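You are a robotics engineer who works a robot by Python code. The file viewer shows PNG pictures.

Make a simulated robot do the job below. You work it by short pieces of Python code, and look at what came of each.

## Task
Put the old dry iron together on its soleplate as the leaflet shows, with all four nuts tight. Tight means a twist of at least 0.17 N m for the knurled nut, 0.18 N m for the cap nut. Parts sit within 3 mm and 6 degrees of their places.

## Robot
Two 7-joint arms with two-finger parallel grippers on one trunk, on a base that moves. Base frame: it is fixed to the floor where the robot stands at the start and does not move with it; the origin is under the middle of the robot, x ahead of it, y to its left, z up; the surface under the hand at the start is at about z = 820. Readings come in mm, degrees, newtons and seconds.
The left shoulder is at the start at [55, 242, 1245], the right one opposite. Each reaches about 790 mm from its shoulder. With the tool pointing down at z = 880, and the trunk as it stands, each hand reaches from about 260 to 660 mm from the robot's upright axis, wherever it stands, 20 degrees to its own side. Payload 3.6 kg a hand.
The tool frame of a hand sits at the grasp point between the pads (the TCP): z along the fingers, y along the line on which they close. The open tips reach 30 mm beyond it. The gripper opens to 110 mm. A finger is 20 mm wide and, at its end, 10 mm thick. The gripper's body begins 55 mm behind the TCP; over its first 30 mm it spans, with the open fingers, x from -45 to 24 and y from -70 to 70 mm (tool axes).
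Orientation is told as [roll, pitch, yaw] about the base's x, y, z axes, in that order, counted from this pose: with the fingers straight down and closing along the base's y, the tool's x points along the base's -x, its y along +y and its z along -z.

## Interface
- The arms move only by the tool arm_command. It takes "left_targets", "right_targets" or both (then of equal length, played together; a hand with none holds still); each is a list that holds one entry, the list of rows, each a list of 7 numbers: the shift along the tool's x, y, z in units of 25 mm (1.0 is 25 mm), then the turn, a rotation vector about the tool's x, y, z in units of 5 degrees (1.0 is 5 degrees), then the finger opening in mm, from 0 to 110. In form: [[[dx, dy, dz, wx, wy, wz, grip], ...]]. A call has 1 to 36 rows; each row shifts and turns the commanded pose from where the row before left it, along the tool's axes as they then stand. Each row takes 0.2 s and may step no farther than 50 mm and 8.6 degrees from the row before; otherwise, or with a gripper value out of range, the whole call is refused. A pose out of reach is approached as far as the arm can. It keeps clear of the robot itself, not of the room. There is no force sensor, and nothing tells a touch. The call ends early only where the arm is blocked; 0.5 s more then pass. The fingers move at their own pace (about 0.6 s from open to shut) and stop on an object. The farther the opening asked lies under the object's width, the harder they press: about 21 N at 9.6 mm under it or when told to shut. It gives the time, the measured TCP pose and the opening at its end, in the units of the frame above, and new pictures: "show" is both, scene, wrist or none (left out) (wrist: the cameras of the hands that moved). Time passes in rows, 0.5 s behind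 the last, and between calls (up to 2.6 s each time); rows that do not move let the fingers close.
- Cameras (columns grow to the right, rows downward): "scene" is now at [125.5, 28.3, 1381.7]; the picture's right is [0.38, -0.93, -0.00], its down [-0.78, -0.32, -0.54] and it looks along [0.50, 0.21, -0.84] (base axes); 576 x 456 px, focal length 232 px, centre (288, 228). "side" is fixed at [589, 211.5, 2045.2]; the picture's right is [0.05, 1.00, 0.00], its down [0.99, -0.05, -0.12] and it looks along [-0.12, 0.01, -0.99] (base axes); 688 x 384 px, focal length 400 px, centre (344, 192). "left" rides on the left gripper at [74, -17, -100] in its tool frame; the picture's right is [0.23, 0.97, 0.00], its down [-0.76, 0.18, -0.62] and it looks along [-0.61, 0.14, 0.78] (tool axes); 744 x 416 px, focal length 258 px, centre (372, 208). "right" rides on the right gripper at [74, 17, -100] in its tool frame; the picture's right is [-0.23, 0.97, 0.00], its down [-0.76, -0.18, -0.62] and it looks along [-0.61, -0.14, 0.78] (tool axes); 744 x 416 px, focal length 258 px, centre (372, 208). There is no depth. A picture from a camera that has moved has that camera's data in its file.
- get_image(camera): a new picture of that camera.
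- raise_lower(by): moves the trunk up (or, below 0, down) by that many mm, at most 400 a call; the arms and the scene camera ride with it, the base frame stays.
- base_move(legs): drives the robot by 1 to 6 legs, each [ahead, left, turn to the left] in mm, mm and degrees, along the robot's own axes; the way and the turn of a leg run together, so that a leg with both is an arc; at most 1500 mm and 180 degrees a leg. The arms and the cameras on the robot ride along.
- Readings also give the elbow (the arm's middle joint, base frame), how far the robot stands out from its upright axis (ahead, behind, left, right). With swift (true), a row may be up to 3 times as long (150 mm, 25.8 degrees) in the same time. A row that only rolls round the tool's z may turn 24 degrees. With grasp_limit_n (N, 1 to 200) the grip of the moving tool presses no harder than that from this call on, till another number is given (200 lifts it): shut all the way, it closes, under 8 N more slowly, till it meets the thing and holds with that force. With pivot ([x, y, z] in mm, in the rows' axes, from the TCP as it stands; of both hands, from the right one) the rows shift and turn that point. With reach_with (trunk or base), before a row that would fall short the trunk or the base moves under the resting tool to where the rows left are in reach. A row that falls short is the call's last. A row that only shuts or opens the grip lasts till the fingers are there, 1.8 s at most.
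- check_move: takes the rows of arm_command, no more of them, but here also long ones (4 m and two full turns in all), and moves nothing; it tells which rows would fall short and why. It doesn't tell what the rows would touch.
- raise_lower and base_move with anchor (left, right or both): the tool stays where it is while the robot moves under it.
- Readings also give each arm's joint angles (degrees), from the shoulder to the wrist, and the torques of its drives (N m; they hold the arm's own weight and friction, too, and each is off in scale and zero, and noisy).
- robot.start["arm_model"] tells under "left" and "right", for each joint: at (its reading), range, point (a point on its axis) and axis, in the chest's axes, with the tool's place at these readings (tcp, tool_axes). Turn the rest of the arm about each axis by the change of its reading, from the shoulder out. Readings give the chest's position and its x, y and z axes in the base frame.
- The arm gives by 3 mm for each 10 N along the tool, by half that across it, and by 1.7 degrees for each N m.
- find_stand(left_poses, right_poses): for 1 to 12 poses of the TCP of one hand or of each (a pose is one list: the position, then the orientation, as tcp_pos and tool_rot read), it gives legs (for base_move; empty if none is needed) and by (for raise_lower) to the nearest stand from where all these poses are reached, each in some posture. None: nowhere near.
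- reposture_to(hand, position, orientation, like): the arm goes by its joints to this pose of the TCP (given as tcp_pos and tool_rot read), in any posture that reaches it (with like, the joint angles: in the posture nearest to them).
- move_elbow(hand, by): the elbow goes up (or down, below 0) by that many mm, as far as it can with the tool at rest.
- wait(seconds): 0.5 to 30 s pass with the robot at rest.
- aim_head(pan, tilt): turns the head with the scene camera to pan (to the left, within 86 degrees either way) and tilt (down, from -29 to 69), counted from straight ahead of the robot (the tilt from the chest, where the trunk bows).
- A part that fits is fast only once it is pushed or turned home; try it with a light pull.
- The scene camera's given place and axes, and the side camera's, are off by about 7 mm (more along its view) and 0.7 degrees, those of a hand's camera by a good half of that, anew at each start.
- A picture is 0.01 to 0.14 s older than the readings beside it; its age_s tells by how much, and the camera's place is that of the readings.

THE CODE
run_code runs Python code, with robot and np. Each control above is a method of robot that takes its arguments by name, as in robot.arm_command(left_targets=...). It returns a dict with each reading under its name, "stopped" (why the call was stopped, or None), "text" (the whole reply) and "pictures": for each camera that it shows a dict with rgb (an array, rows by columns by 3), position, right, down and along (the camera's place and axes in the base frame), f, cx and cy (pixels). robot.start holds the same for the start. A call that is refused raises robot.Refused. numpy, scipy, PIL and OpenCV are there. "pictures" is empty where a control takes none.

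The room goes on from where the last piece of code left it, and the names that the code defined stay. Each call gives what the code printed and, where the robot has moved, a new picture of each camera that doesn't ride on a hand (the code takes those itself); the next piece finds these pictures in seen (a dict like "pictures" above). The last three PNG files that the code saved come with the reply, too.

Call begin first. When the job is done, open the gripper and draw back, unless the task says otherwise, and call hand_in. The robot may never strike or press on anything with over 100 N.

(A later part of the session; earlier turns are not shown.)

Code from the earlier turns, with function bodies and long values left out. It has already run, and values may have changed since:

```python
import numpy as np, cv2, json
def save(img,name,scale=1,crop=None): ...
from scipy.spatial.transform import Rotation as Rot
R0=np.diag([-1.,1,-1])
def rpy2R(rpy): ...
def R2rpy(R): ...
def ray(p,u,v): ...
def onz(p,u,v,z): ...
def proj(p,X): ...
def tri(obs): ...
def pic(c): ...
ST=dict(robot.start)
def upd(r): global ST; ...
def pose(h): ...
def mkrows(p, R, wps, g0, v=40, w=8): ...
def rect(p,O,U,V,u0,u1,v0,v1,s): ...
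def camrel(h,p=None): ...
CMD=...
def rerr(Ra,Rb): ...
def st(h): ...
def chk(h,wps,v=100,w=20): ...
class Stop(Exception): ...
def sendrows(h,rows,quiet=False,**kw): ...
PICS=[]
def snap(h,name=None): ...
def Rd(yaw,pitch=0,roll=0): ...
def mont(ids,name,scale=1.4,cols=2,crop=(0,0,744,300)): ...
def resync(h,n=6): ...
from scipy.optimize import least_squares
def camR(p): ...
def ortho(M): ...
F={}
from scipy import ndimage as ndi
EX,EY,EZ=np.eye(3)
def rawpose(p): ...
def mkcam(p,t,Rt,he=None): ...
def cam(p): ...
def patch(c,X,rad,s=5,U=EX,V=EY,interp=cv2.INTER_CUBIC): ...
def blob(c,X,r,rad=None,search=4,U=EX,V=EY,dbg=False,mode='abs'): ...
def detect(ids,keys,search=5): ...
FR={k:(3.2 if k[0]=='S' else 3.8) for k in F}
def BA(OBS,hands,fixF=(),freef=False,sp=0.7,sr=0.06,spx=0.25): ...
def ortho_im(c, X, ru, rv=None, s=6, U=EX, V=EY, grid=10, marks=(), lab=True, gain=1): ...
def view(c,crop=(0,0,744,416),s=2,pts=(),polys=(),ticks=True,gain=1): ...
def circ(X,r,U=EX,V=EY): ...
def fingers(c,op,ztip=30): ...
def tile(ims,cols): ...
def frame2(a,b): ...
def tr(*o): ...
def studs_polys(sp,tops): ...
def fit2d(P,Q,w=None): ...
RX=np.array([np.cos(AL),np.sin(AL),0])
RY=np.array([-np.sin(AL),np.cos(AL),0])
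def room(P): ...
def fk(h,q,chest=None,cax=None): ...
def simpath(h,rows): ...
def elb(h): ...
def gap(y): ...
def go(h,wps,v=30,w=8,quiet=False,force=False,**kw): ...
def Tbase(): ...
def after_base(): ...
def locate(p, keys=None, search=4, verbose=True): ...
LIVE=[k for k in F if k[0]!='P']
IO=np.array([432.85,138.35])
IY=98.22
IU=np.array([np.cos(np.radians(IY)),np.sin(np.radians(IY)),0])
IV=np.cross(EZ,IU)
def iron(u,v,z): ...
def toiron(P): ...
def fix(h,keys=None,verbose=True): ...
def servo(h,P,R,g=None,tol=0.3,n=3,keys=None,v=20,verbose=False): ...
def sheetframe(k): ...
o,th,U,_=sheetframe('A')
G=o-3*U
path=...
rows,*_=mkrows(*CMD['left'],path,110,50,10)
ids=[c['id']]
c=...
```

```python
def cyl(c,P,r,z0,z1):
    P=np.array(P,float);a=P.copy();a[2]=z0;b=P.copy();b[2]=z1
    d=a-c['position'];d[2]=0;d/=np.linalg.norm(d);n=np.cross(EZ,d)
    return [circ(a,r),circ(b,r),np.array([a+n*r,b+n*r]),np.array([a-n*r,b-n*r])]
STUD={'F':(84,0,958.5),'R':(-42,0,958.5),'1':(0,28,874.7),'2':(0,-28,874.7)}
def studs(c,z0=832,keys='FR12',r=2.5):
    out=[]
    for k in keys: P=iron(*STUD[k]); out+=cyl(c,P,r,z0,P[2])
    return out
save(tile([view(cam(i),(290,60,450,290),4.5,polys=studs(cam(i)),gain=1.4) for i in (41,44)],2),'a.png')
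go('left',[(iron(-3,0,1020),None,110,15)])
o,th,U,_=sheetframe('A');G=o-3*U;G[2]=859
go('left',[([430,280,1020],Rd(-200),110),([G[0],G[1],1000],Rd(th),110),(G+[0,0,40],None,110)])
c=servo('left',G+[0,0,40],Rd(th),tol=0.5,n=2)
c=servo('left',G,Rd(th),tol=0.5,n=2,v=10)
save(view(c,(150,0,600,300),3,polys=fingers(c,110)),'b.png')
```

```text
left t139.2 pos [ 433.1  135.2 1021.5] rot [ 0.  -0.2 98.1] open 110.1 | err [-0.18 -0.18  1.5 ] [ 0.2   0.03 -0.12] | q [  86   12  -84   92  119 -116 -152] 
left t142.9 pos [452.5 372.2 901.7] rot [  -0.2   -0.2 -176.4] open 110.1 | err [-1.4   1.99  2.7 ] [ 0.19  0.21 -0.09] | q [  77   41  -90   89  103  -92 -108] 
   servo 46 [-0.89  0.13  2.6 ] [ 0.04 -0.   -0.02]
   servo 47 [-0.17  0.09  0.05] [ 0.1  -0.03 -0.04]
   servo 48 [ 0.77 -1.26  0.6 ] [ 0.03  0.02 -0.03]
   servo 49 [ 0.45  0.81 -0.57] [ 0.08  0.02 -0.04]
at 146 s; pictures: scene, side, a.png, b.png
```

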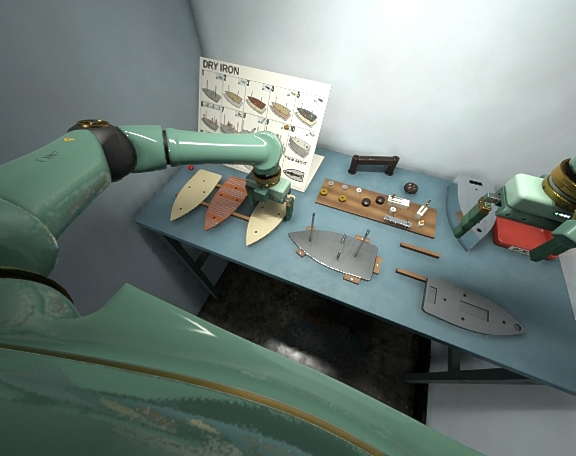

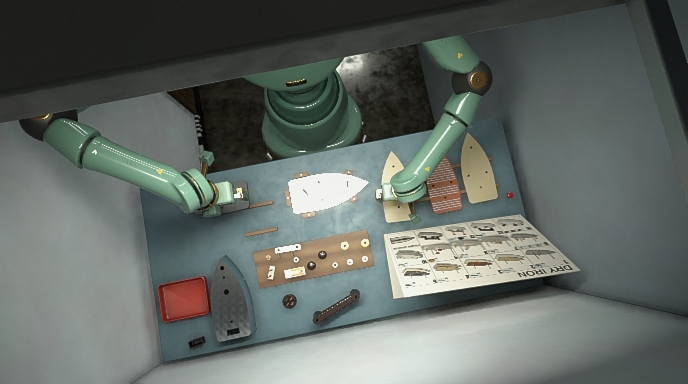

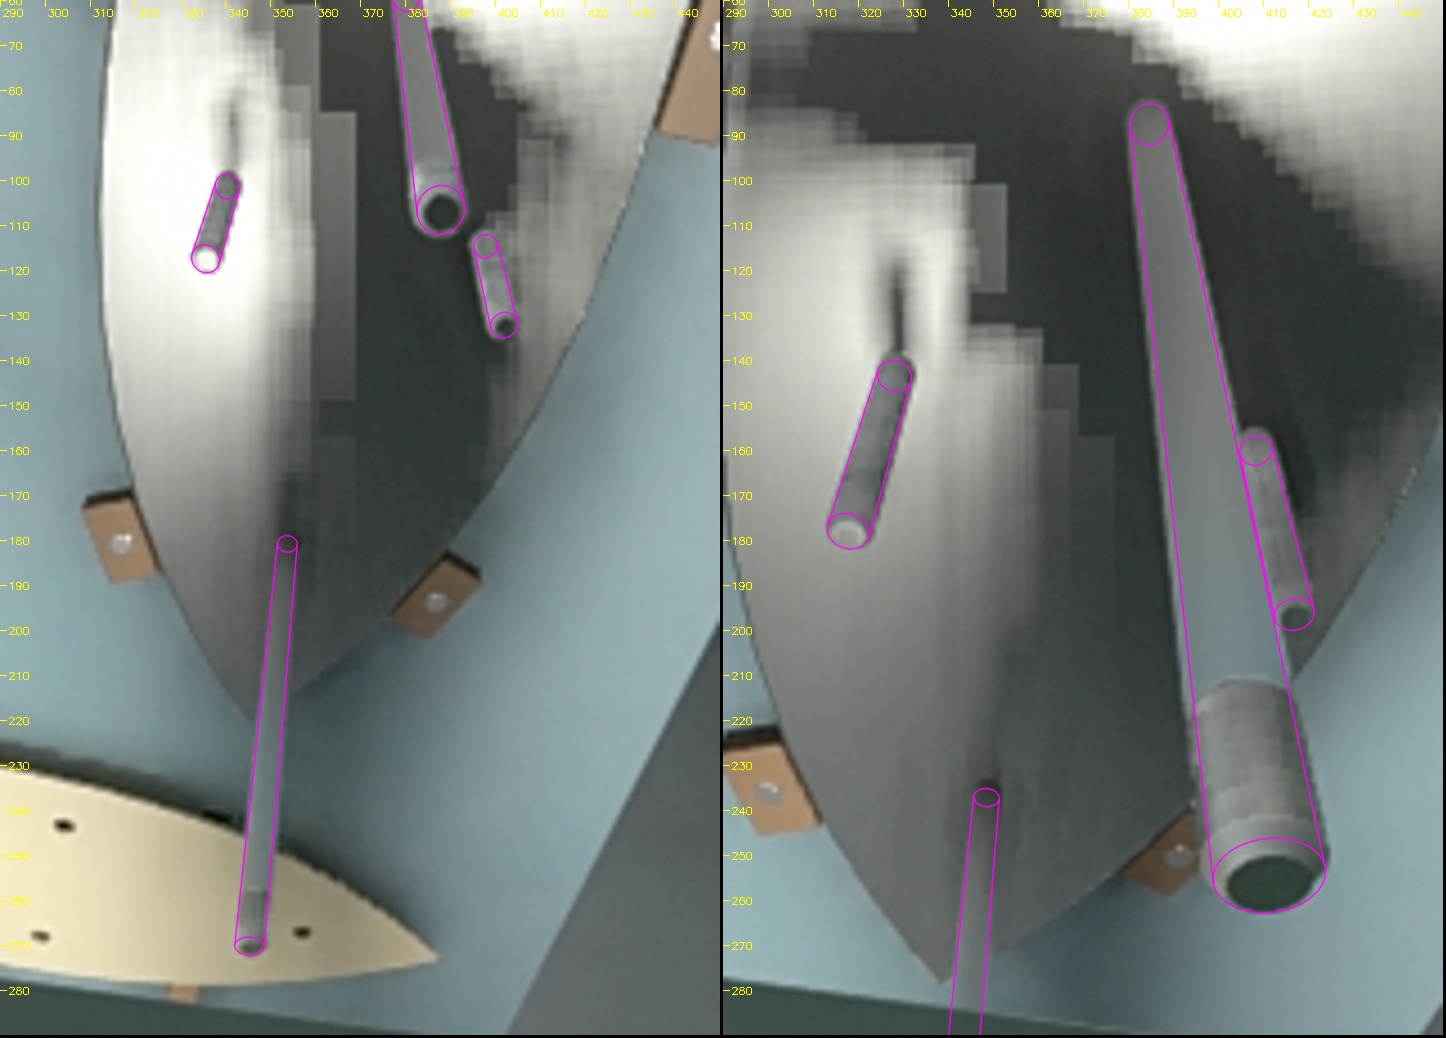

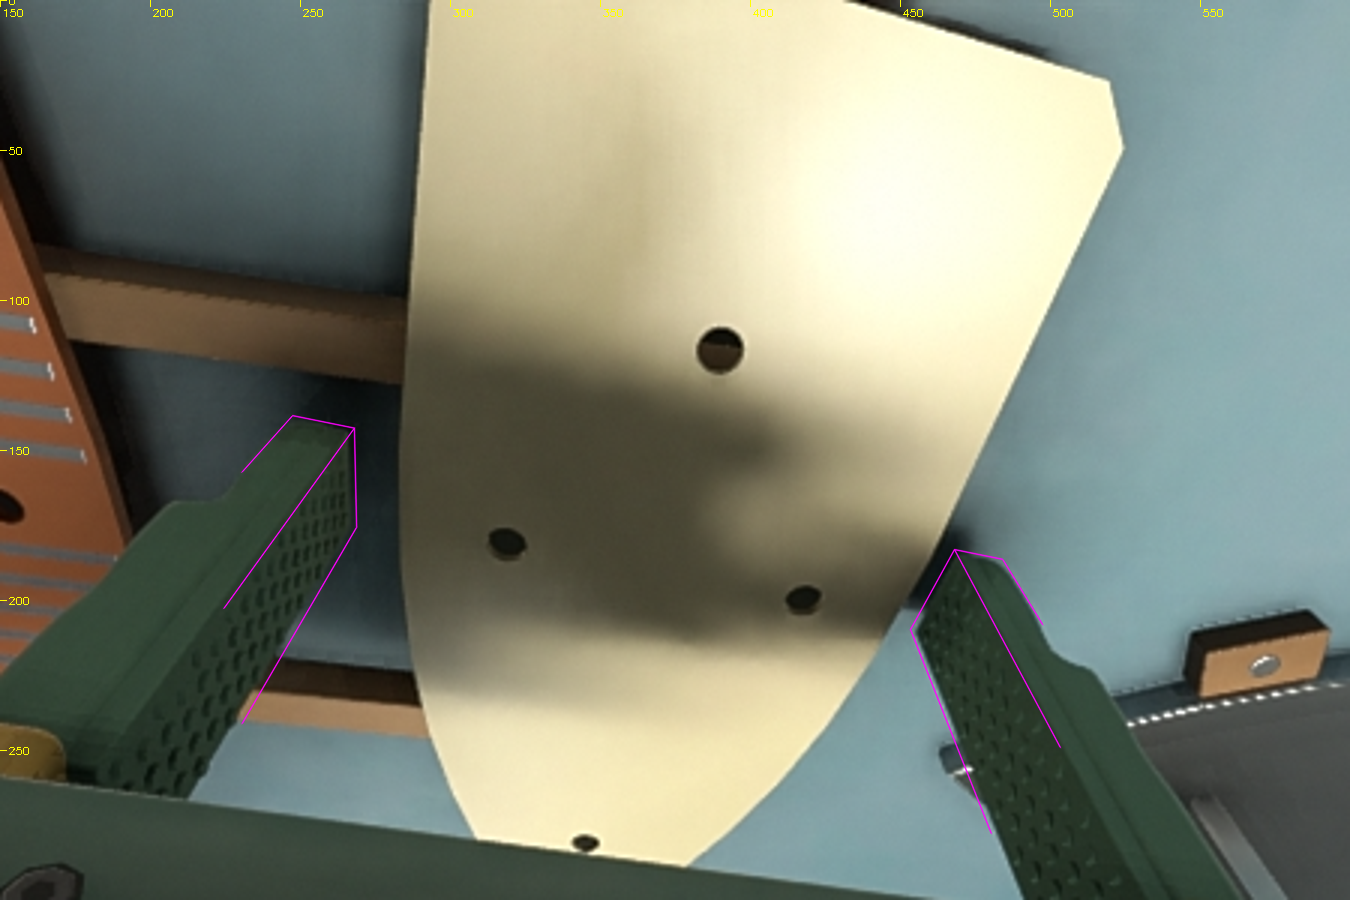

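```python
def grip(h,g,n=1,**kw):
    r=sendrows(h,[[0,0,0,0,0,0,float(g)]]*n,quiet=True,**kw); print('   grip',g,'->',ST[h+'_opening']); return r
def toolcam(p):
    return mkcam(p,np.zeros(3),np.eye(3))
HOLES=np.array([(84,0,0),(0,28,0),(0,-28,0),(-42,0,0)],float)
def inhand(p,o,Rm,holes=HOLES,r=3.25,search=4,mode='abs',sp=3,sr=3,verbose=True):
    # o,Rm: guess of the part's frame in tool axes. returns the refined one
    c=toolcam(p); x=np.zeros(6)
    f=lambda x:(o+x[:3],Rot.from_rotvec(np.radians(x[3:])).as_matrix()@Rm)
    rs=r if np.ndim(r) else [r]*len(holes)
    for rnd in range(2):
        o1,R1=f(x);ob=[]
        for j,H in enumerate(holes):
            b=blob(c,o1+R1@H,rs[j],search=search if rnd==0 else 2,U=R1[:,0],V=R1[:,1],mode=mode)
            if b: ob.append((j,b[0]))
        if not ob: print('no holes seen'); return o,Rm
        def res(x):
            o1,R1=f(x); return np.r_[((proj(c,o1+holes[[j for j,_ in ob]]@R1.T)-np.array([u for _,u in ob]))/0.12).ravel(),x[:3]/sp,x[3:]/sr]
        s=least_squares(res,x);x=s.x
    o1,R1=f(x)
    if verbose: print('   inhand',[j for j,_ in ob],'o',o1,'rpy',Rot.from_matrix(R0@R1).as_euler('xyz',degrees=True),'rms',round(float(np.sqrt(np.mean(s.fun[:-6]**2))*0.12),2))
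    return o1,R1
def Rz(a): return Rot.from_euler('z',a,degrees=True).as_matrix()
t,R=CMD['left']
go('left',[(G+[0,0,-0.3],None,110)],quiet=True)
ho,hR=R.T@(o-t),R.T@Rz(th); print(ho)
ho,hR=inhand(snap('left'),ho,hR)
grip('left',98);grip('left',84,2)
LIVE=[k for k in LIVE if k[0]!='A']
ho,hR=inhand(snap('left'),ho,hR)
go('left',[(G+[0,0,15],None,None,5)])
ho,hR=inhand(snap('left'),ho,hR)
go('left',[(G+[0,0,60],None,None,15)])
p=snap('left');ho,hR=inhand(p,ho,hR)
c=toolcam(p)
save(view(c,(150,0,600,300),3,polys=[circ(ho+hR@H,3.25,hR[:,0],hR[:,1]) for H in HOLES]),'b.png')
```

```text
[-3.49  0.82 23.85]
   inhand [1, 2, 3] o [-3.23  0.38 23.92] rpy [ 0.5   0.55 -0.07] rms 0.0
   grip 98 -> 97.8
   grip 84 -> 92.8
   inhand [2, 3] o [-3.73 -0.07 23.88] rpy [0.56 0.66 0.18] rms 0.0
left t149.1 pos [452.2 372.1 874.2] rot [  -0.2   -0.1 -176.4] open 92.8 | err [-1.7   1.89  0.2 ] [ 0.11  0.09 -0.06] | q [  74   40  -91   85  100  -88 -110] 
   inhand [2, 3] o [-3.73 -0.1  24.02] rpy [0.67 0.73 0.13] rms 0.0
left t150.2 pos [453.1 371.7 918.2] rot [  -0.1   -0.2 -176.4] open 92.8 | err [-0.8   1.49 -0.8 ] [ 0.    0.19 -0.06] | q [  79   42  -90   90  106  -94 -107] 
   inhand [1, 3] o [-3.86 -0.01 24.84] rpy [-0.14  1.34  0.16] rms 0.0
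at 150 s; pictures: scene, side, b.png
```

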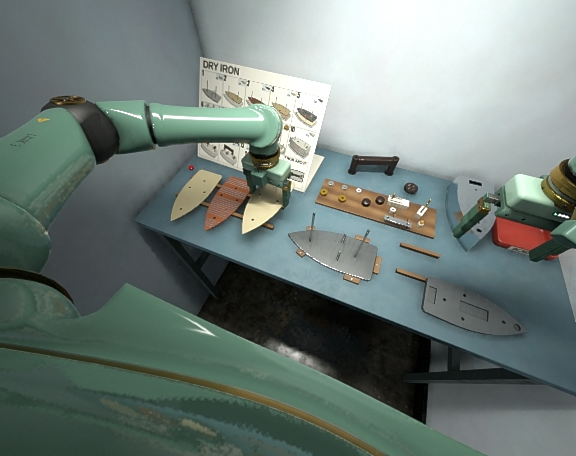

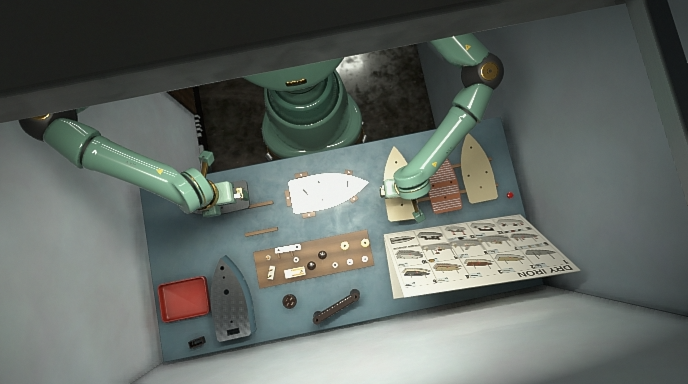

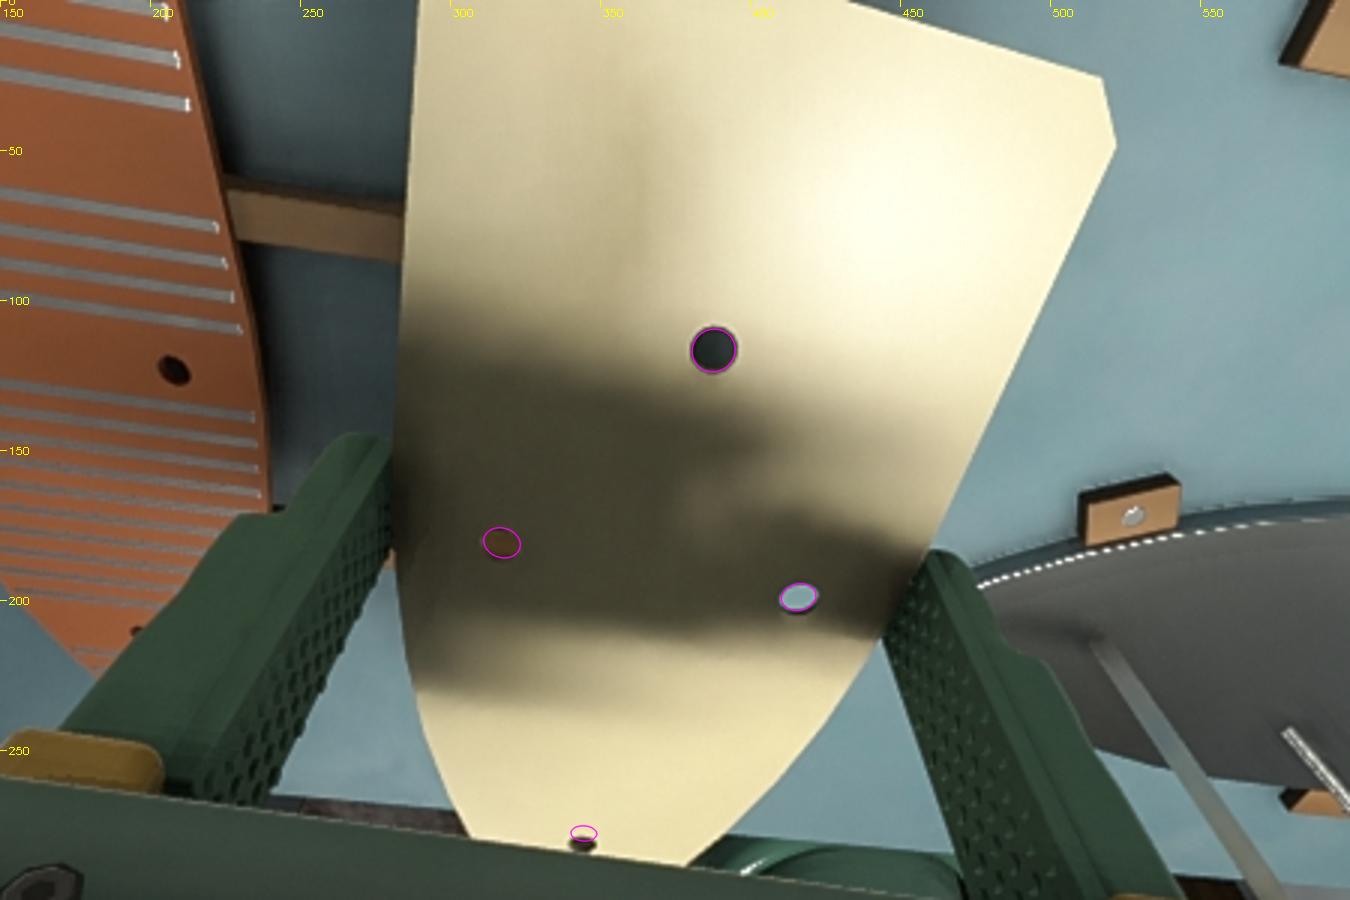

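```python
def pixblob(c,uv,rad=6,dark=True):
    # centroid of a small dark spot in pixel space
    x0,y0=int(uv[0])-rad,int(uv[1])-rad
    im=c['rgb'][y0:y0+2*rad+1,x0:x0+2*rad+1].astype(float).sum(2)
    im=cv2.resize(im,None,fx=8,fy=8,interpolation=cv2.INTER_CUBIC)
    bg=np.percentile(im,70) if dark else np.percentile(im,30)
    d=(bg-im) if dark else (im-bg)
    cy,cx=(uv[1]-y0)*8,(uv[0]-x0)*8
    Y,X=np.mgrid[:im.shape[0],:im.shape[1]]
    near=np.hypot(X-cx,Y-cy)<2.5*8
    lab,n=ndi.label(d>0.4*d[near].max())
    k=np.bincount(lab[near&(lab>0)]).argmax(); m=lab==k
    return np.array([x0+(X[m].mean()+0.5)/8,y0+(Y[m].mean()+0.5)/8])
def inhand(p,o,Rm,holes=HOLES,r=3.25,search=4,mode='abs',sp=(3,3,1),sr=(1,1,3),verbose=True,extra={}):
    c=toolcam(p); x=np.zeros(6)
    f=lambda x:(o+x[:3],Rot.from_rotvec(np.radians(x[3:])).as_matrix()@Rm)
    rs=r if np.ndim(r) else [r]*len(holes)
    for rnd in range(2):
        o1,R1=f(x);ob=[]
        for j,H in enumerate(holes):
            if j in extra:
                if extra[j] is not None: ob.append((j,np.array(extra[j])))
                continue
            b=blob(c,o1+R1@H,rs[j],search=search if rnd==0 else 2,U=R1[:,0],V=R1[:,1],mode=mode)
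            if b: ob.append((j,b[0]))
        if not ob: print('no holes seen'); return o,Rm
        def res(x):
            o1,R1=f(x); return np.r_[((proj(c,o1+holes[[j for j,_ in ob]]@R1.T)-np.array([u for _,u in ob]))/0.3).ravel(),x[:3]/np.array(sp),x[3:]/np.array(sr)]
        s=least_squares(res,x);x=s.x
    o1,R1=f(x)
    if verbose: print('   inhand',[j for j,_ in ob],'o',o1,'rpy',Rot.from_matrix(R0@R1).as_euler('xyz',degrees=True),'rms',round(float(np.sqrt(np.mean(s.fun[:-6]**2))*0.3),2))
    return o1,R1
for i in range(len(PICS)-4,len(PICS)):
    p=PICS[i]; fh=pixblob(p,(344.5,281));print(i,fh)
    inhand(p,np.array([-3.5,0,23.9]),R0.copy(),extra={0:fh})
p=PICS[-3];ho,hR=inhand(p,np.array([-3.5,0,23.9]),R0.copy(),extra={0:pixblob(p,(344.5,281))})
def tool_for(Pw,Rw,ho,hR):
    R=Rw@hR.T; return Pw-R@ho,R
P1,R1=tool_for(iron(0,0,985),Rz(IY),ho,hR);print(P1,R2rpy(R1))
go('left',[([G[0],G[1],1020],None,None,25),([430,280,1020],Rd(-205),None,20),(P1+[0,0,10],R1,None,20)],w=6)
c=servo('left',P1,R1,verbose=True,n=2)
p=PICS[-1];inhand(p,ho,hR,extra={0:pixblob(p,(344.5,281))})
t,R=CMD['left']
save(view(c,(0,0,744,300),2.4,polys=[circ(t+R@(ho+hR@H),3.25) for H in HOLES]+studs(c)),'b.png')
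```

```text
50 [344.27 283.9 ]
   inhand [0, 1, 2, 3] o [-3.67  0.52 24.22] rpy [ 0.34 -1.84 -0.19] rms 0.29
51 [344.03 284.08]
   inhand [0, 2, 3] o [-4.05  0.   23.61] rpy [ 1.39 -1.42  0.06] rms 0.18
52 [344.04 284.13]
   inhand [0, 2, 3] o [-4.04 -0.01 23.67] rpy [ 1.66 -1.48  0.06] rms 0.22
53 [344.05 284.06]
   inhand [0, 1, 3] o [-4.32  0.18 24.29] rpy [-1.99 -1.72  0.11] rms 0.2
   inhand [0, 2, 3] o [-4.05  0.   23.61] rpy [ 1.39 -1.42  0.06] rms 0.18
[ 432.78  134.84 1008.7 ] [-1.39  1.42 98.12]
left t154.6 pos [ 431.9  136.2 1017.2] rot [-1.2  1.7 98.2] open 92.8 | err [-0.88  1.36 -1.5 ] [-0.31  0.15  0.07] | q [  85   14  -83   94  116 -114 -153] 
  pic 54 feats ['S3'] corr [-0.57  0.63  0.36  0.02  0.01  0.01] rms 0.05 | tool [ 433.36  134.93 1007.42] [-1.26  1.76 98.29] vs cmd [ 0.59  0.08 -1.27]
   servo 54 [ 0.59  0.08 -1.27] [-0.35  0.07  0.16]
  pic 55 feats [] corr [0. 0. 0. 0. 0. 0.] rms None | tool [ 433.23  134.7  1008.29] [-1.56  1.18 98.31] vs cmd [ 0.46 -0.14 -0.41]
   servo 55 [ 0.46 -0.14 -0.41] [ 0.26 -0.13  0.19]
   inhand [0, 3] o [-4.01  0.38 23.55] rpy [ 1.38 -1.54  0.56] rms 0.0
at 156 s; pictures: scene, side, b.png
```

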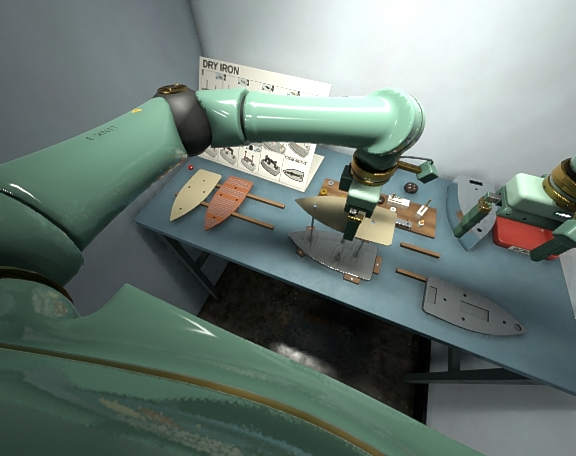

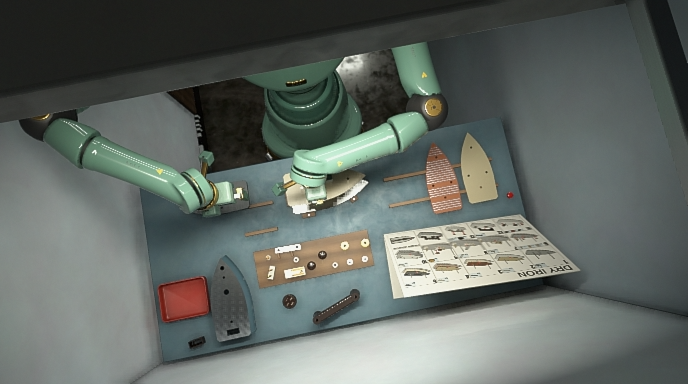

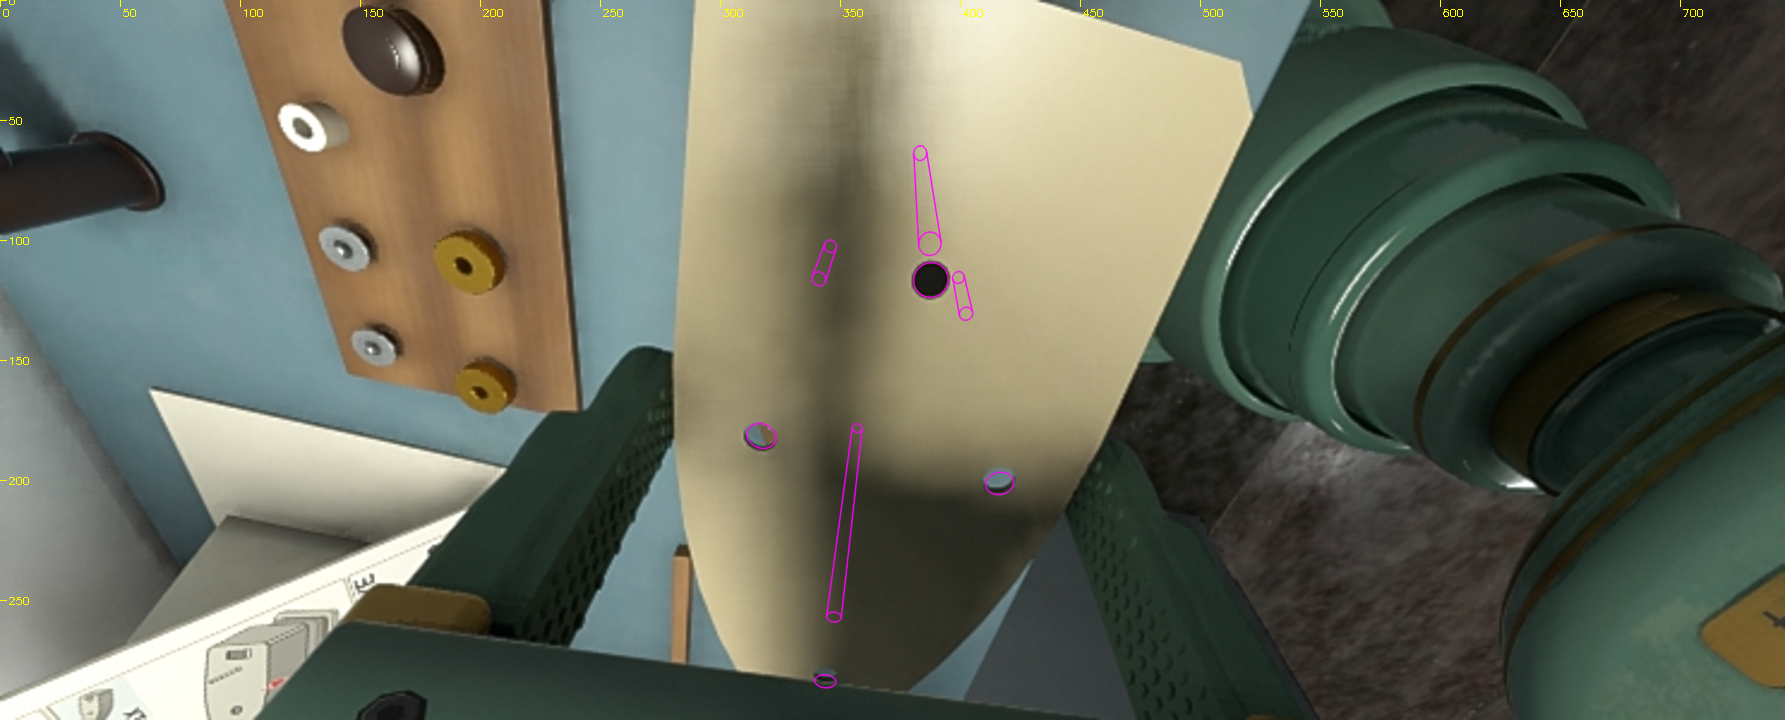

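```python
c5,c6=cam(5),cam(6)
W={}
W['N1']=tr((5,665/2,320/2),(6,935/2,358/2),(41,(1104-893)/1.2,133/1.2))
W['N2']=tr((5,798/2,335/2),(6,1053/2,372/2),(41,(1116-893)/1.2,202/1.2))
W['K1']=tr((5,590/2,400/2),(6,835/2,431/2),(41,(1008-893)/1.2,61/1.2))
W['K2']=tr((5,337/2,318/2),(6,625/2,359/2))
W['W1']=tr((5,679/2,404/2),(41,(1037-893)/1.2,127/1.2))
W['W2']=tr((5,765/2,409/2),(41,(1056-893)/1.2,179/1.2))
def multi(X,ids,ru=16,s=8,marks=None,cols=6,U=EX,V=EY,rv=None,gain=1,grid=10):
    ims=[]
    for i in ids:
        c=cam(i);uv=proj(c,X)
        if not(0<uv[0]<744 and 0<uv[1]<300) or (X-c['position'])@c['along']<30: continue
        im=ortho_im(c,X,ru,rv,s,U,V,grid=grid,marks=marks if marks is not None else [(X,2.5)],gain=gain); cv2.putText(im,str(i),(im.shape[1]-36,im.shape[0]-6),0,0.6,(255,0,0),2); ims.append(im)
    return ims
ims=[]
for k in W:
    m=multi(W[k],[3,5,6,7,12,25,27,36,41,44],13,7); ims+=m+[m[0]*0]*(10-len(m))
save(tile(ims,10),'a.png')
```

```text
[600.38 203.13 840.63] res 0.9
[594.69 264.74 841.03] res 0.4
[654.56 171.71 841.54] res 1.5
[633.32  57.19 840.77] res 0.6
[648.55 216.51 838.82] res 0.1
[643.06 261.28 837.63] res 0.4
at 156 s; pictures: a.png
```

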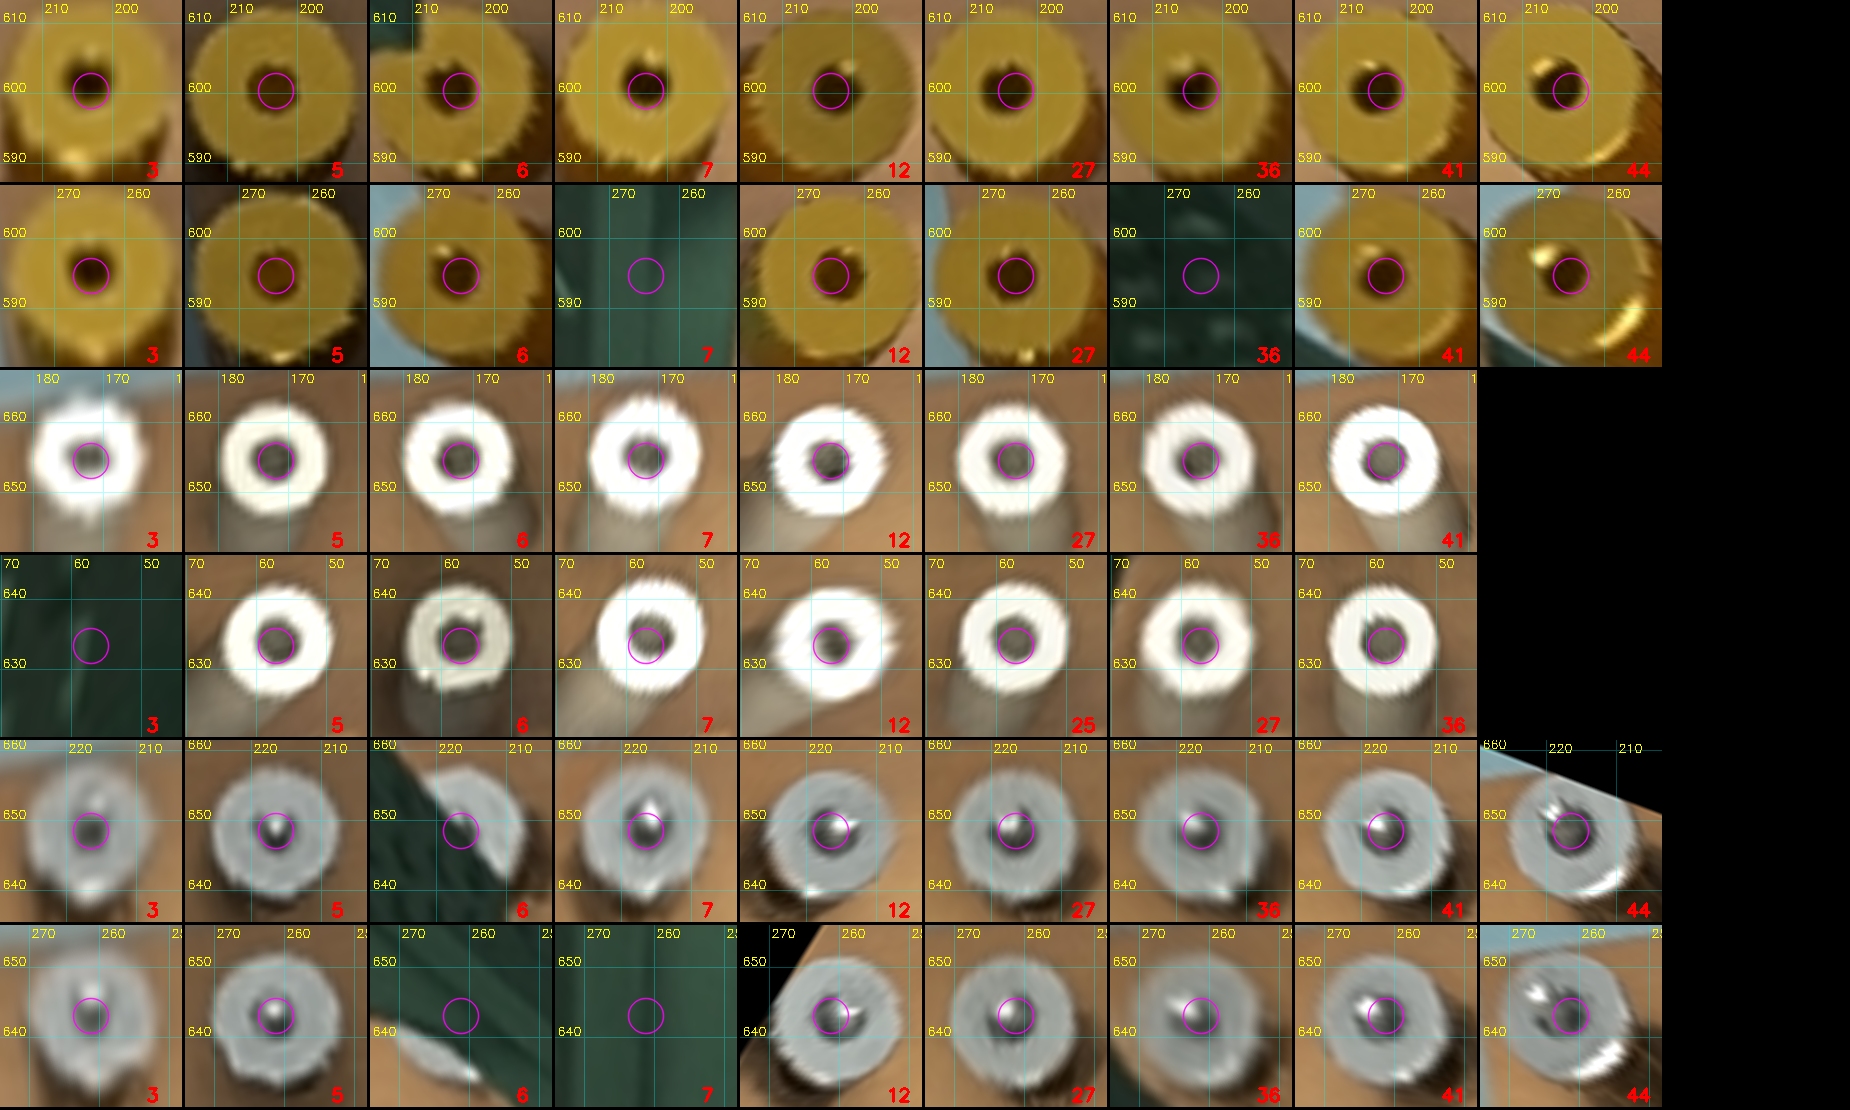

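```python
def gray(im): 
    g=np.log(cv2.cvtColor(im,cv2.COLOR_RGB2GRAY).astype(np.float32)+20)
    g=g-cv2.GaussianBlur(g,(0,0),8)
    return np.clip(128+g*160,0,255).astype(np.uint8)
def planepts(c,uv,z):
    d=c['along']+np.outer((uv[:,0]-c['cx'])/c['f'],c['right'])+np.outer((uv[:,1]-c['cy'])/c['f'],c['down'])
    return c['position']+d*((z-c['position'][2])/d[:,2])[:,None]
def gripmask(h,op):
    c=toolcam(dict(h=h,rgb=None,cx=372.,cy=208.)); m=np.ones((416,744),np.uint8)*255
    boxes=[((-26,26),(-76,76),(-85,-50))]+[((-14,14),sorted((s*(op/2-2),s*(op/2+18))),(-55,33)) for s in (1,-1)]
    for bx,by,bz in boxes:
        P=np.array([(x,y,z) for x in bx for y in by for z in bz],float)
        cv2.fillConvexPoly(m,cv2.convexHull(proj(c,P).astype(np.int32)),0)
    return cv2.erode(m,np.ones((13,13),np.uint8))
def onboard(X):
    r=X@np.stack([RX,RY],1); return (r[:,0]>585)&(r[:,0]<720)&(r[:,1]>-140)&(r[:,1]<200)
def refobs(p,c,ref,region,z,excl=None):
    cr=cam(ref)
    uv=np.array([[200,20],[550,20],[550,200],[200,200]],float)
    H=cv2.getPerspectiveTransform(proj(cr,planepts(c,uv,z)).astype(np.float32)-0.5,uv.astype(np.float32)-0.5)
    wr=cv2.warpPerspective(cr['rgb'],H,(744,416),flags=cv2.INTER_CUBIC)
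    m=cv2.warpPerspective(gripmask(PICS[ref]['h'],PICS[ref]['open']),H,(744,416),flags=cv2.INTER_NEAREST)&gripmask(p['h'],p['open'])
    Y,X=np.mgrid[:416,:744]; Wp=planepts(c,np.stack([X.ravel()+.5,Y.ravel()+.5],1),z)
    m=m*(region(Wp)&((Wp-c['position'])@c['along']>0)).reshape(416,744).astype(np.uint8)
    if excl is not None: m=m&excl
    m[:7]=0;m[:,:7]=0;m[:,-7:]=0;m=cv2.erode(m,np.ones((7,7),np.uint8))
    g0,g1=gray(wr),gray(p['rgb'])
    pts=cv2.goodFeaturesToTrack(g0,80,0.08,6,mask=m,blockSize=5)
    if pts is None: return np.zeros((0,3)),np.zeros((0,2))
    kw=dict(winSize=(13,13),maxLevel=1,criteria=(3,40,0.005))
    q,s1,_=cv2.calcOpticalFlowPyrLK(g0,g1,pts,None,**kw); b,s2,_=cv2.calcOpticalFlowPyrLK(g1,g0,q,None,**kw)
    ok=(s1.ravel()>0)&(s2.ravel()>0)&(np.linalg.norm(b-pts,axis=2).ravel()<0.2)&(np.linalg.norm(q-pts,axis=2).ravel()<7)
    return planepts(c,pts[ok,0].astype(float)+0.5,z),q[ok,0].astype(float)+0.5
REFS=[]  # (list of picture ids, region, z)
def locate(p,keys=None,search=4,verbose=True):
    p.pop('pose',None); t,Rt=rawpose(p); keys=LIVE if keys is None else keys
    d=np.zeros(6); O=[]; s=None; nref=0
    mk=lambda d: mkcam(p,t+d[:3],Rot.from_rotvec(np.radians(d[3:])).as_matrix()@Rt)
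    for rnd in range(2):
        c=mk(d); O=[]
        for k in keys:
            b=blob(c,F[k],FR[k],search=search if rnd==0 else 2,mode='bright' if k[0]=='S' else 'abs')
            if b: O.append((k,b[0]))
        X=np.array([F[k] for k,_ in O]).reshape(-1,3);Uv=np.array([o for _,o in O]).reshape(-1,2);w=np.ones(len(O))*0.15
        nref=0
        for ids,region,z in REFS:
            cand=[(np.linalg.norm(cam(i)['position']-c['position'])+2*np.linalg.norm(rerr(cam(i)['R'],c['R'])),i) for i in ids if PICS[i]['h']==p['h'] and i!=p['id']]
            if cand and min(cand)[0]<35:
                X2,U2=refobs(p,c,min(cand)[1],region,z); nref+=len(X2)
                X=np.vstack([X,X2]);Uv=np.vstack([Uv,U2]);w=np.r_[w,np.ones(len(X2))*0.12*max(1,len(X2))**0.5]
        if not len(X): break
        def res(d): return np.r_[((proj(mk(d),X)-Uv)/w[:,None]).ravel(),d[:3]/0.6,d[3:]/0.04]
        s=least_squares(res,d,loss='soft_l1',f_scale=1); d=s.x
    p['pose']=(t+d[:3],Rot.from_rotvec(np.radians(d[3:])).as_matrix()@Rt)
    if verbose: print(f"  pic {p['id']} feats",[k for k,_ in O],nref,'corr',d,'med',round(float(np.median(np.abs(proj(mk(d),X)-Uv))),2) if len(X) else None,'| tool',p['pose'][0],R2rpy(p['pose'][1]),'vs cmd',p['pose'][0]-p['cp'])
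    return cam(p)
REFS=[([38,39,40,41,42,43,44,45],onboard,836)]
# test on rehearsal pictures without the screws
for i in (39,40,41):
    q=dict(PICS[i]); old=q['pose'][0]; locate(q,keys=[]); print('     vs screws',q['pose'][0]-old)
ho,hR=inhand(PICS[50],np.array([-3.5,0.4,23.9]),R0.copy(),extra={0:(345,281)})
ho,hR=inhand(PICS[51],ho,hR,extra={0:(344.3,281)},sr=(0.2,0.3,3),sp=(3,3,0.3))
P1,R1=tool_for(iron(0,0,966),Rz(IY),ho,hR);print(P1,R2rpy(R1))
fix('left')
c=servo('left',P1,R1,verbose=True,n=3,v=8)
t,R=CMD['left']
for H in HOLES: print(toiron(t+R@(ho+hR@H)))
save(view(c,(290,80,450,295),6,polys=[circ(t+R@(ho+hR@H),3.25) for H in HOLES]+[(q,(0,255,0)) for q in studs(c,950,'FR')]),'b.png')
```

```text
pic 39 feats [] 15 corr [ 0.04  1.09  0.17  0.01 -0.    0.01] med 0.08 | tool [ 433.22  135.03 1019.86] [-0.27 -0.21 98.1 ] vs cmd [-0.06 -0.35 -0.14]
     vs screws [-0.11 -0.01  0.1 ]
  pic 40 feats [] 17 corr [ 0.02  0.88  0.21  0.01 -0.    0.01] med 0.1 | tool [ 433.05  135.82 1020.28] [ 0.08  0.38 98.13] vs cmd [-0.23  0.44  0.28]
     vs screws [ 0.02 -0.17  0.14]
  pic 41 feats [] 15 corr [-0.2   1.09 -0.69  0.    0.01  0.01] med 0.14 | tool [432.76 136.17 990.82] [ 0.01 -0.11 98.1 ] vs cmd [-0.52  0.79  0.82]
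     vs screws [-0.26 -0.23  0.1 ]
   inhand [0, 1, 2, 3] o [-3.39  0.48 24.05] rpy [ 0.53 -0.16  0.03] rms 0.15
   inhand [0, 2, 3] o [-3.93 -0.03 24.08] rpy [ 0.54 -0.05  0.12] rms 0.07
[433.15 134.44 990.08] [-0.54  0.05 98.1 ]
  pic 56 feats [] 16 corr [-0.42  0.44 -0.2   0.01  0.01 -0.  ] med 0.11 | tool [ 432.81  135.14 1008.09] [-1.55  1.17 98.31] vs cmd [-0.42  0.44 -0.2 ]
  pic 57 feats ['S3'] 17 corr [-0.24  0.57 -0.91  0.01  0.01 -0.  ] med 0.11 | tool [433.22 135.3  990.1 ] [-0.62  0.38 97.85] vs cmd [0.07 0.86 0.02]
   servo 57 [0.07 0.86 0.02] [-0.32 -0.13 -0.25]
  pic 58 feats ['S3'] 18 corr [ 0.33  1.29 -0.55  0.   -0.    0.  ] med 0.14 | tool [433.13 134.4  990.75] [-0.33 -0.09 97.84] vs cmd [-0.02 -0.04  0.67]
   servo 58 [-0.02 -0.04  0.67] [ 0.1   0.22 -0.26]
  pic 59 feats [] 17 corr [-0.81  0.52 -0.5   0.    0.01  0.  ] med 0.05 | tool [432.98 134.01 990.44] [-0.38 -0.08 98.35] vs cmd [-0.17 -0.43  0.36]
   servo 59 [-0.17 -0.43  0.36] [0.1  0.17 0.24]
[ 83.65   0.66 966.55]
[ -0.47  28.31 966.44]
[ -0.23 -27.69 966.29]
[-42.35   0.13 966.27]
at 158 s; pictures: scene, side, b.png
```

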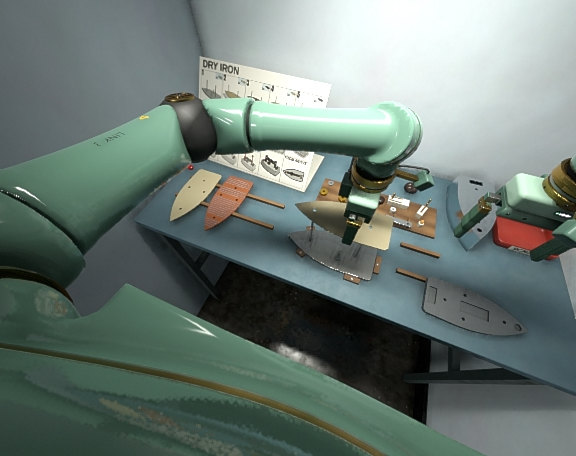

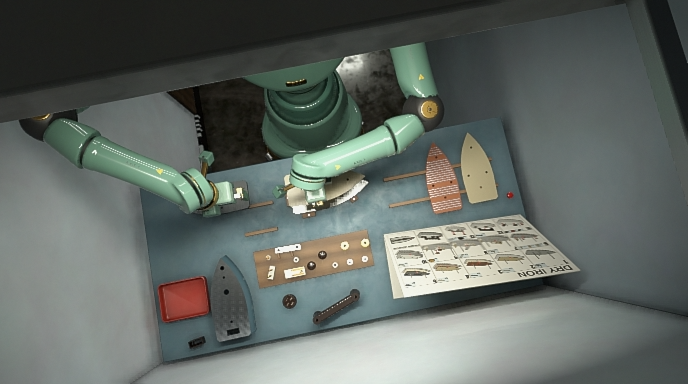

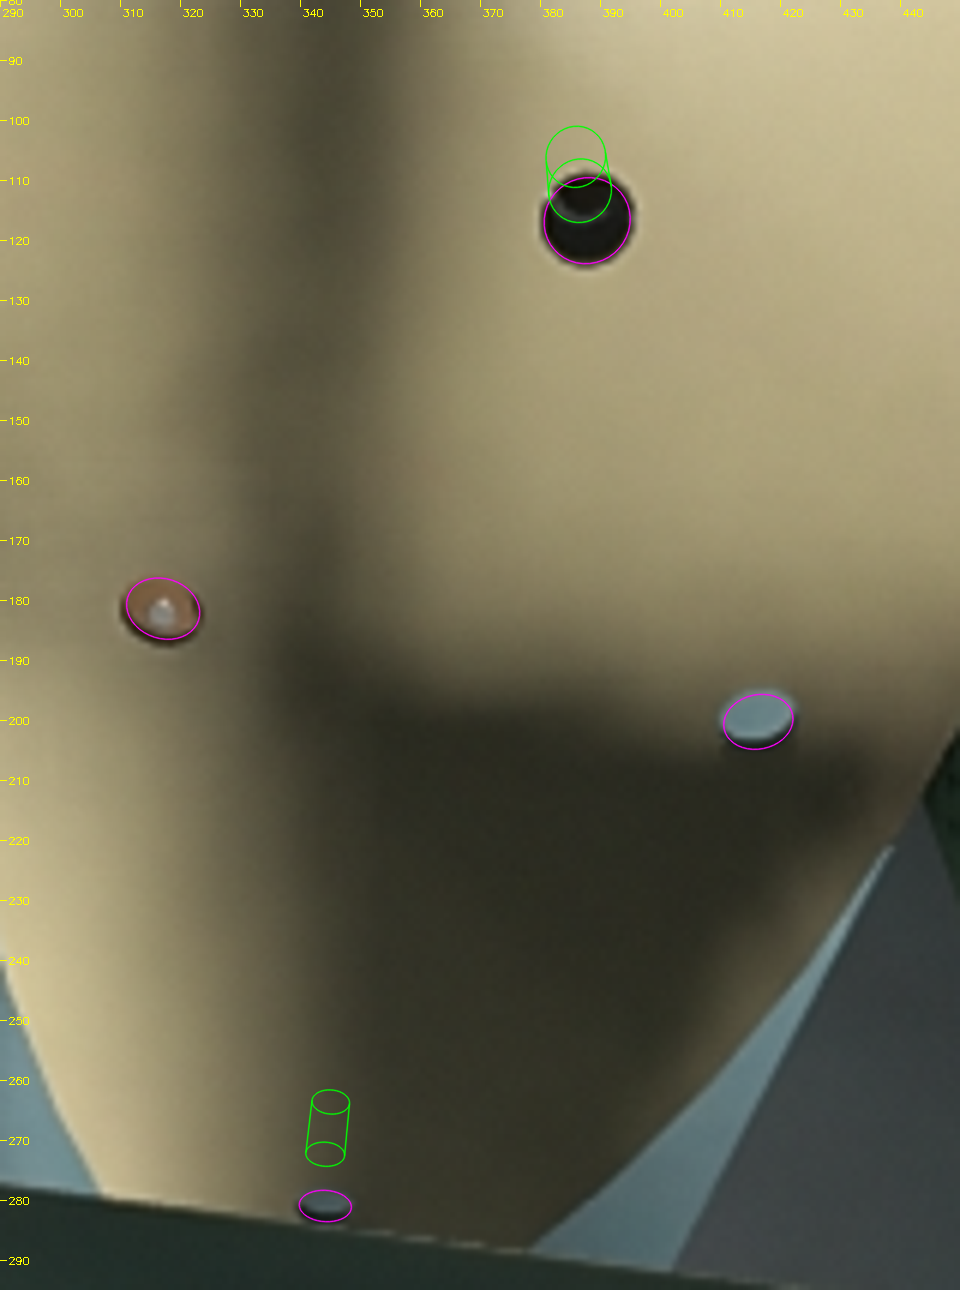

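```python
def fix(h,keys=None,verbose=True,gp=1.0,gr=0.5):
    p=snap(h); c=locate(p,keys,verbose=verbose)
    CMD[h]=[CMD[h][0]+gp*(p['pose'][0]-CMD[h][0]),Rot.from_rotvec(np.radians(rerr(p['pose'][1],CMD[h][1]))*gr).as_matrix()@CMD[h][1]]; return c
def servo(h,P,R,g=None,tol=0.35,n=3,keys=None,v=20,verbose=False):
    for i in range(n):
        go(h,[(P,R,g,v),(None,None,g)],quiet=True)
        c=fix(h,keys,verbose,gp=1 if i==0 else 0.7)
        e=c['t']-P; er=rerr(c['R'],R); print('   servo',c['id'],e,er)
        if np.linalg.norm(e[:2])<tol and abs(e[2])<2.5*tol and np.abs(er).max()<0.25: break
    return c
def holes_now(c,hs=HOLES): return np.array([toiron(c['t']+c['R']@(ho+hR@H)) for H in hs])
CMD['left'][1]=Rz(-0.12)@CMD['left'][1]
ims=[]
for z in (962,958,953):
    P1,R1=tool_for(iron(0,0,z),Rz(IY),ho,hR)
    go('left',[(P1,R1,None,2),(None,None,None)],quiet=True); c=fix('left',gp=0.6,gr=0.3)
    print(holes_now(c)[[0,3]])
    pl=[circ(c['t']+c['R']@(ho+hR@H),3.5) for H in HOLES]+[(circ(iron(*STUD[k]),2),(0,255,0)) for k in 'FR']
    ims+=[view(c,(367,96,407,136),10,polys=pl,gain=1.6),view(c,(324,258,364,298),10,polys=pl,gain=1.6)]
save(tile(ims,2),'a.png')
```

```text
pic 60 feats [] 17 corr [-0.93  0.13 -0.24  0.    0.01 -0.01] med 0.11 | tool [433.8  133.64 985.73] [-0.66  0.12 98.3 ] vs cmd [ 0.65 -0.8  -0.36]
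[[ 83.08  -0.27 961.53]
 [-42.92  -0.71 961.7 ]]
  pic 61 feats [] 19 corr [-0.74  0.35 -0.72  0.    0.01  0.01] med 0.12 | tool [433.03 135.48 982.24] [-0.71  0.12 98.33] vs cmd [-0.12  1.04  0.16]
[[ 85.01   0.24 958.05]
 [-40.99  -0.25 958.21]]
  pic 62 feats [] 18 corr [-0.85  0.76 -0.77  0.01  0.02 -0.  ] med 0.14 | tool [432.02 134.4  976.59] [-0.76  0.17 98.24] vs cmd [-1.13 -0.04 -0.49]
[[ 84.07   1.25 952.32]
 [-41.93   0.94 952.6 ]]
at 161 s; pictures: scene, side, a.png
```

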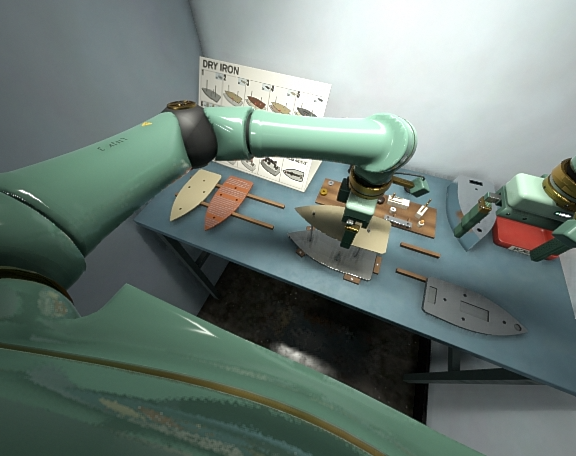

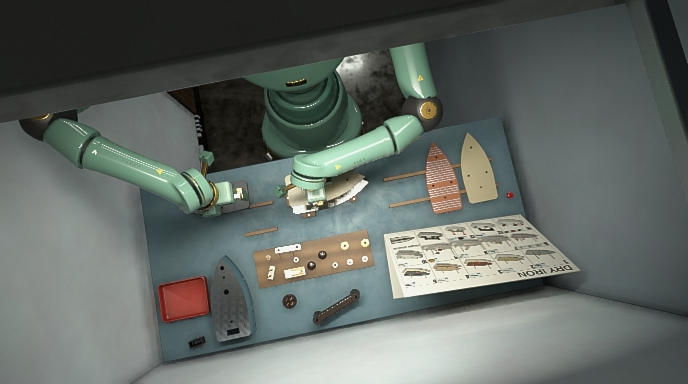

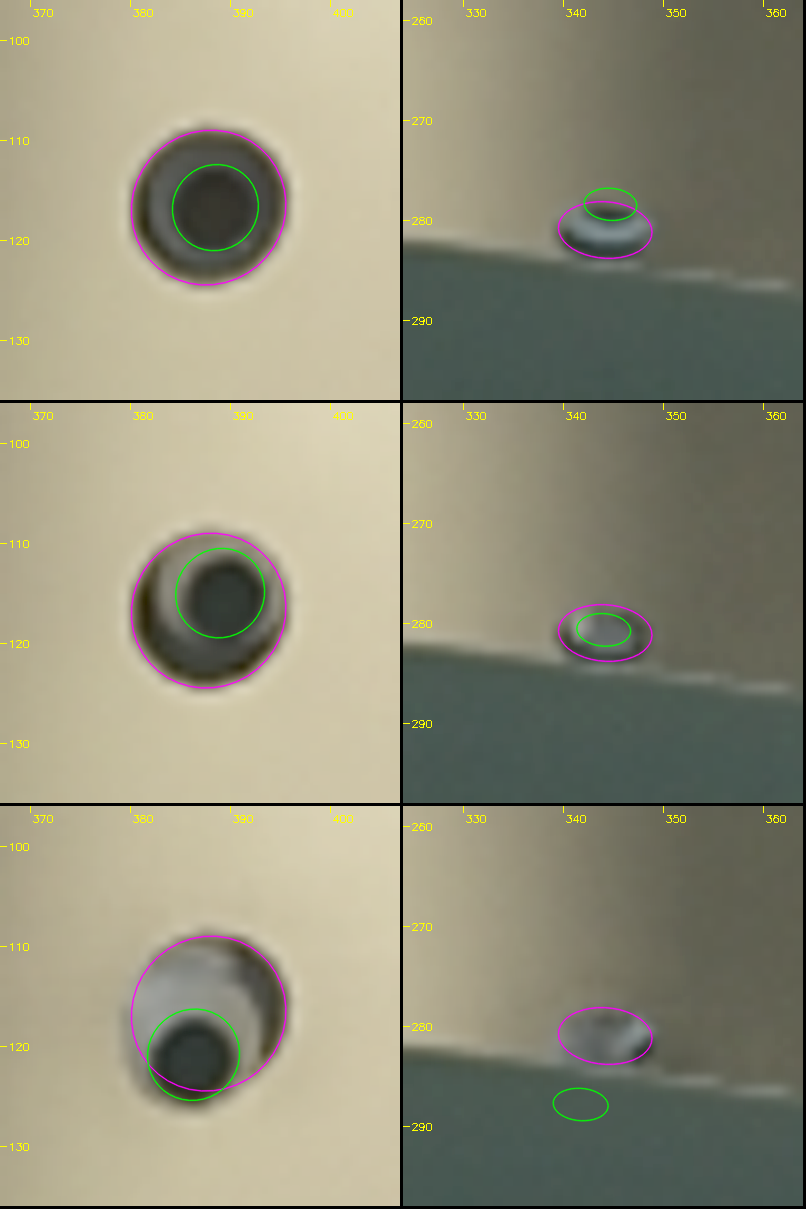

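```python
def lower(h,zs,hs=HOLES,v=5,gp=0.3,name='a.png',crop=(290,60,530,295),s=2.6,cols=3,r=3.5,extra=None):
    ims=[]
    for z in zs:
        P1,R1=tool_for(iron(0,0,z),Rz(IY),ho,hR)
        go(h,[(P1,R1,None,v),(None,None,None)],quiet=True); c=fix(h,gp=gp,gr=0.3,verbose=False)
        print(z,c['id'],holes_now(c,hs)[[0,-1]].ravel(),'q7',ST[h+'_joint angles'][6],'open',ST[h+'_opening'])
        pl=[circ(c['t']+c['R']@(ho+hR@H),r) for H in hs]+(extra(c) if extra else [])
        ims.append(view(c,crop,s,polys=pl,gain=1.4))
    save(tile(ims,cols),name)
lower('left',[935,915,895,880,871,862])
```

```text
935 63 [ 84.23  -0.04 935.38 -41.77  -0.58 935.43] q7 -156.5 open 92.8
915 64 [ 84.46  -0.88 915.09 -41.54  -0.63 915.09] q7 -158.7 open 92.8
895 65 [ 85.26   0.77 896.43 -40.73   1.37 896.67] q7 -160.2 open 92.8
880 66 [ 84.67  -0.4  880.61 -41.33   0.25 880.7 ] q7 -162.2 open 92.8
871 67 [ 85.13   0.25 870.67 -40.87   0.61 870.66] q7 -163.0 open 92.8
862 68 [ 83.89   0.16 861.32 -42.11   0.59 861.33] q7 -164.2 open 92.8
at 168 s; pictures: scene, side, a.png
```

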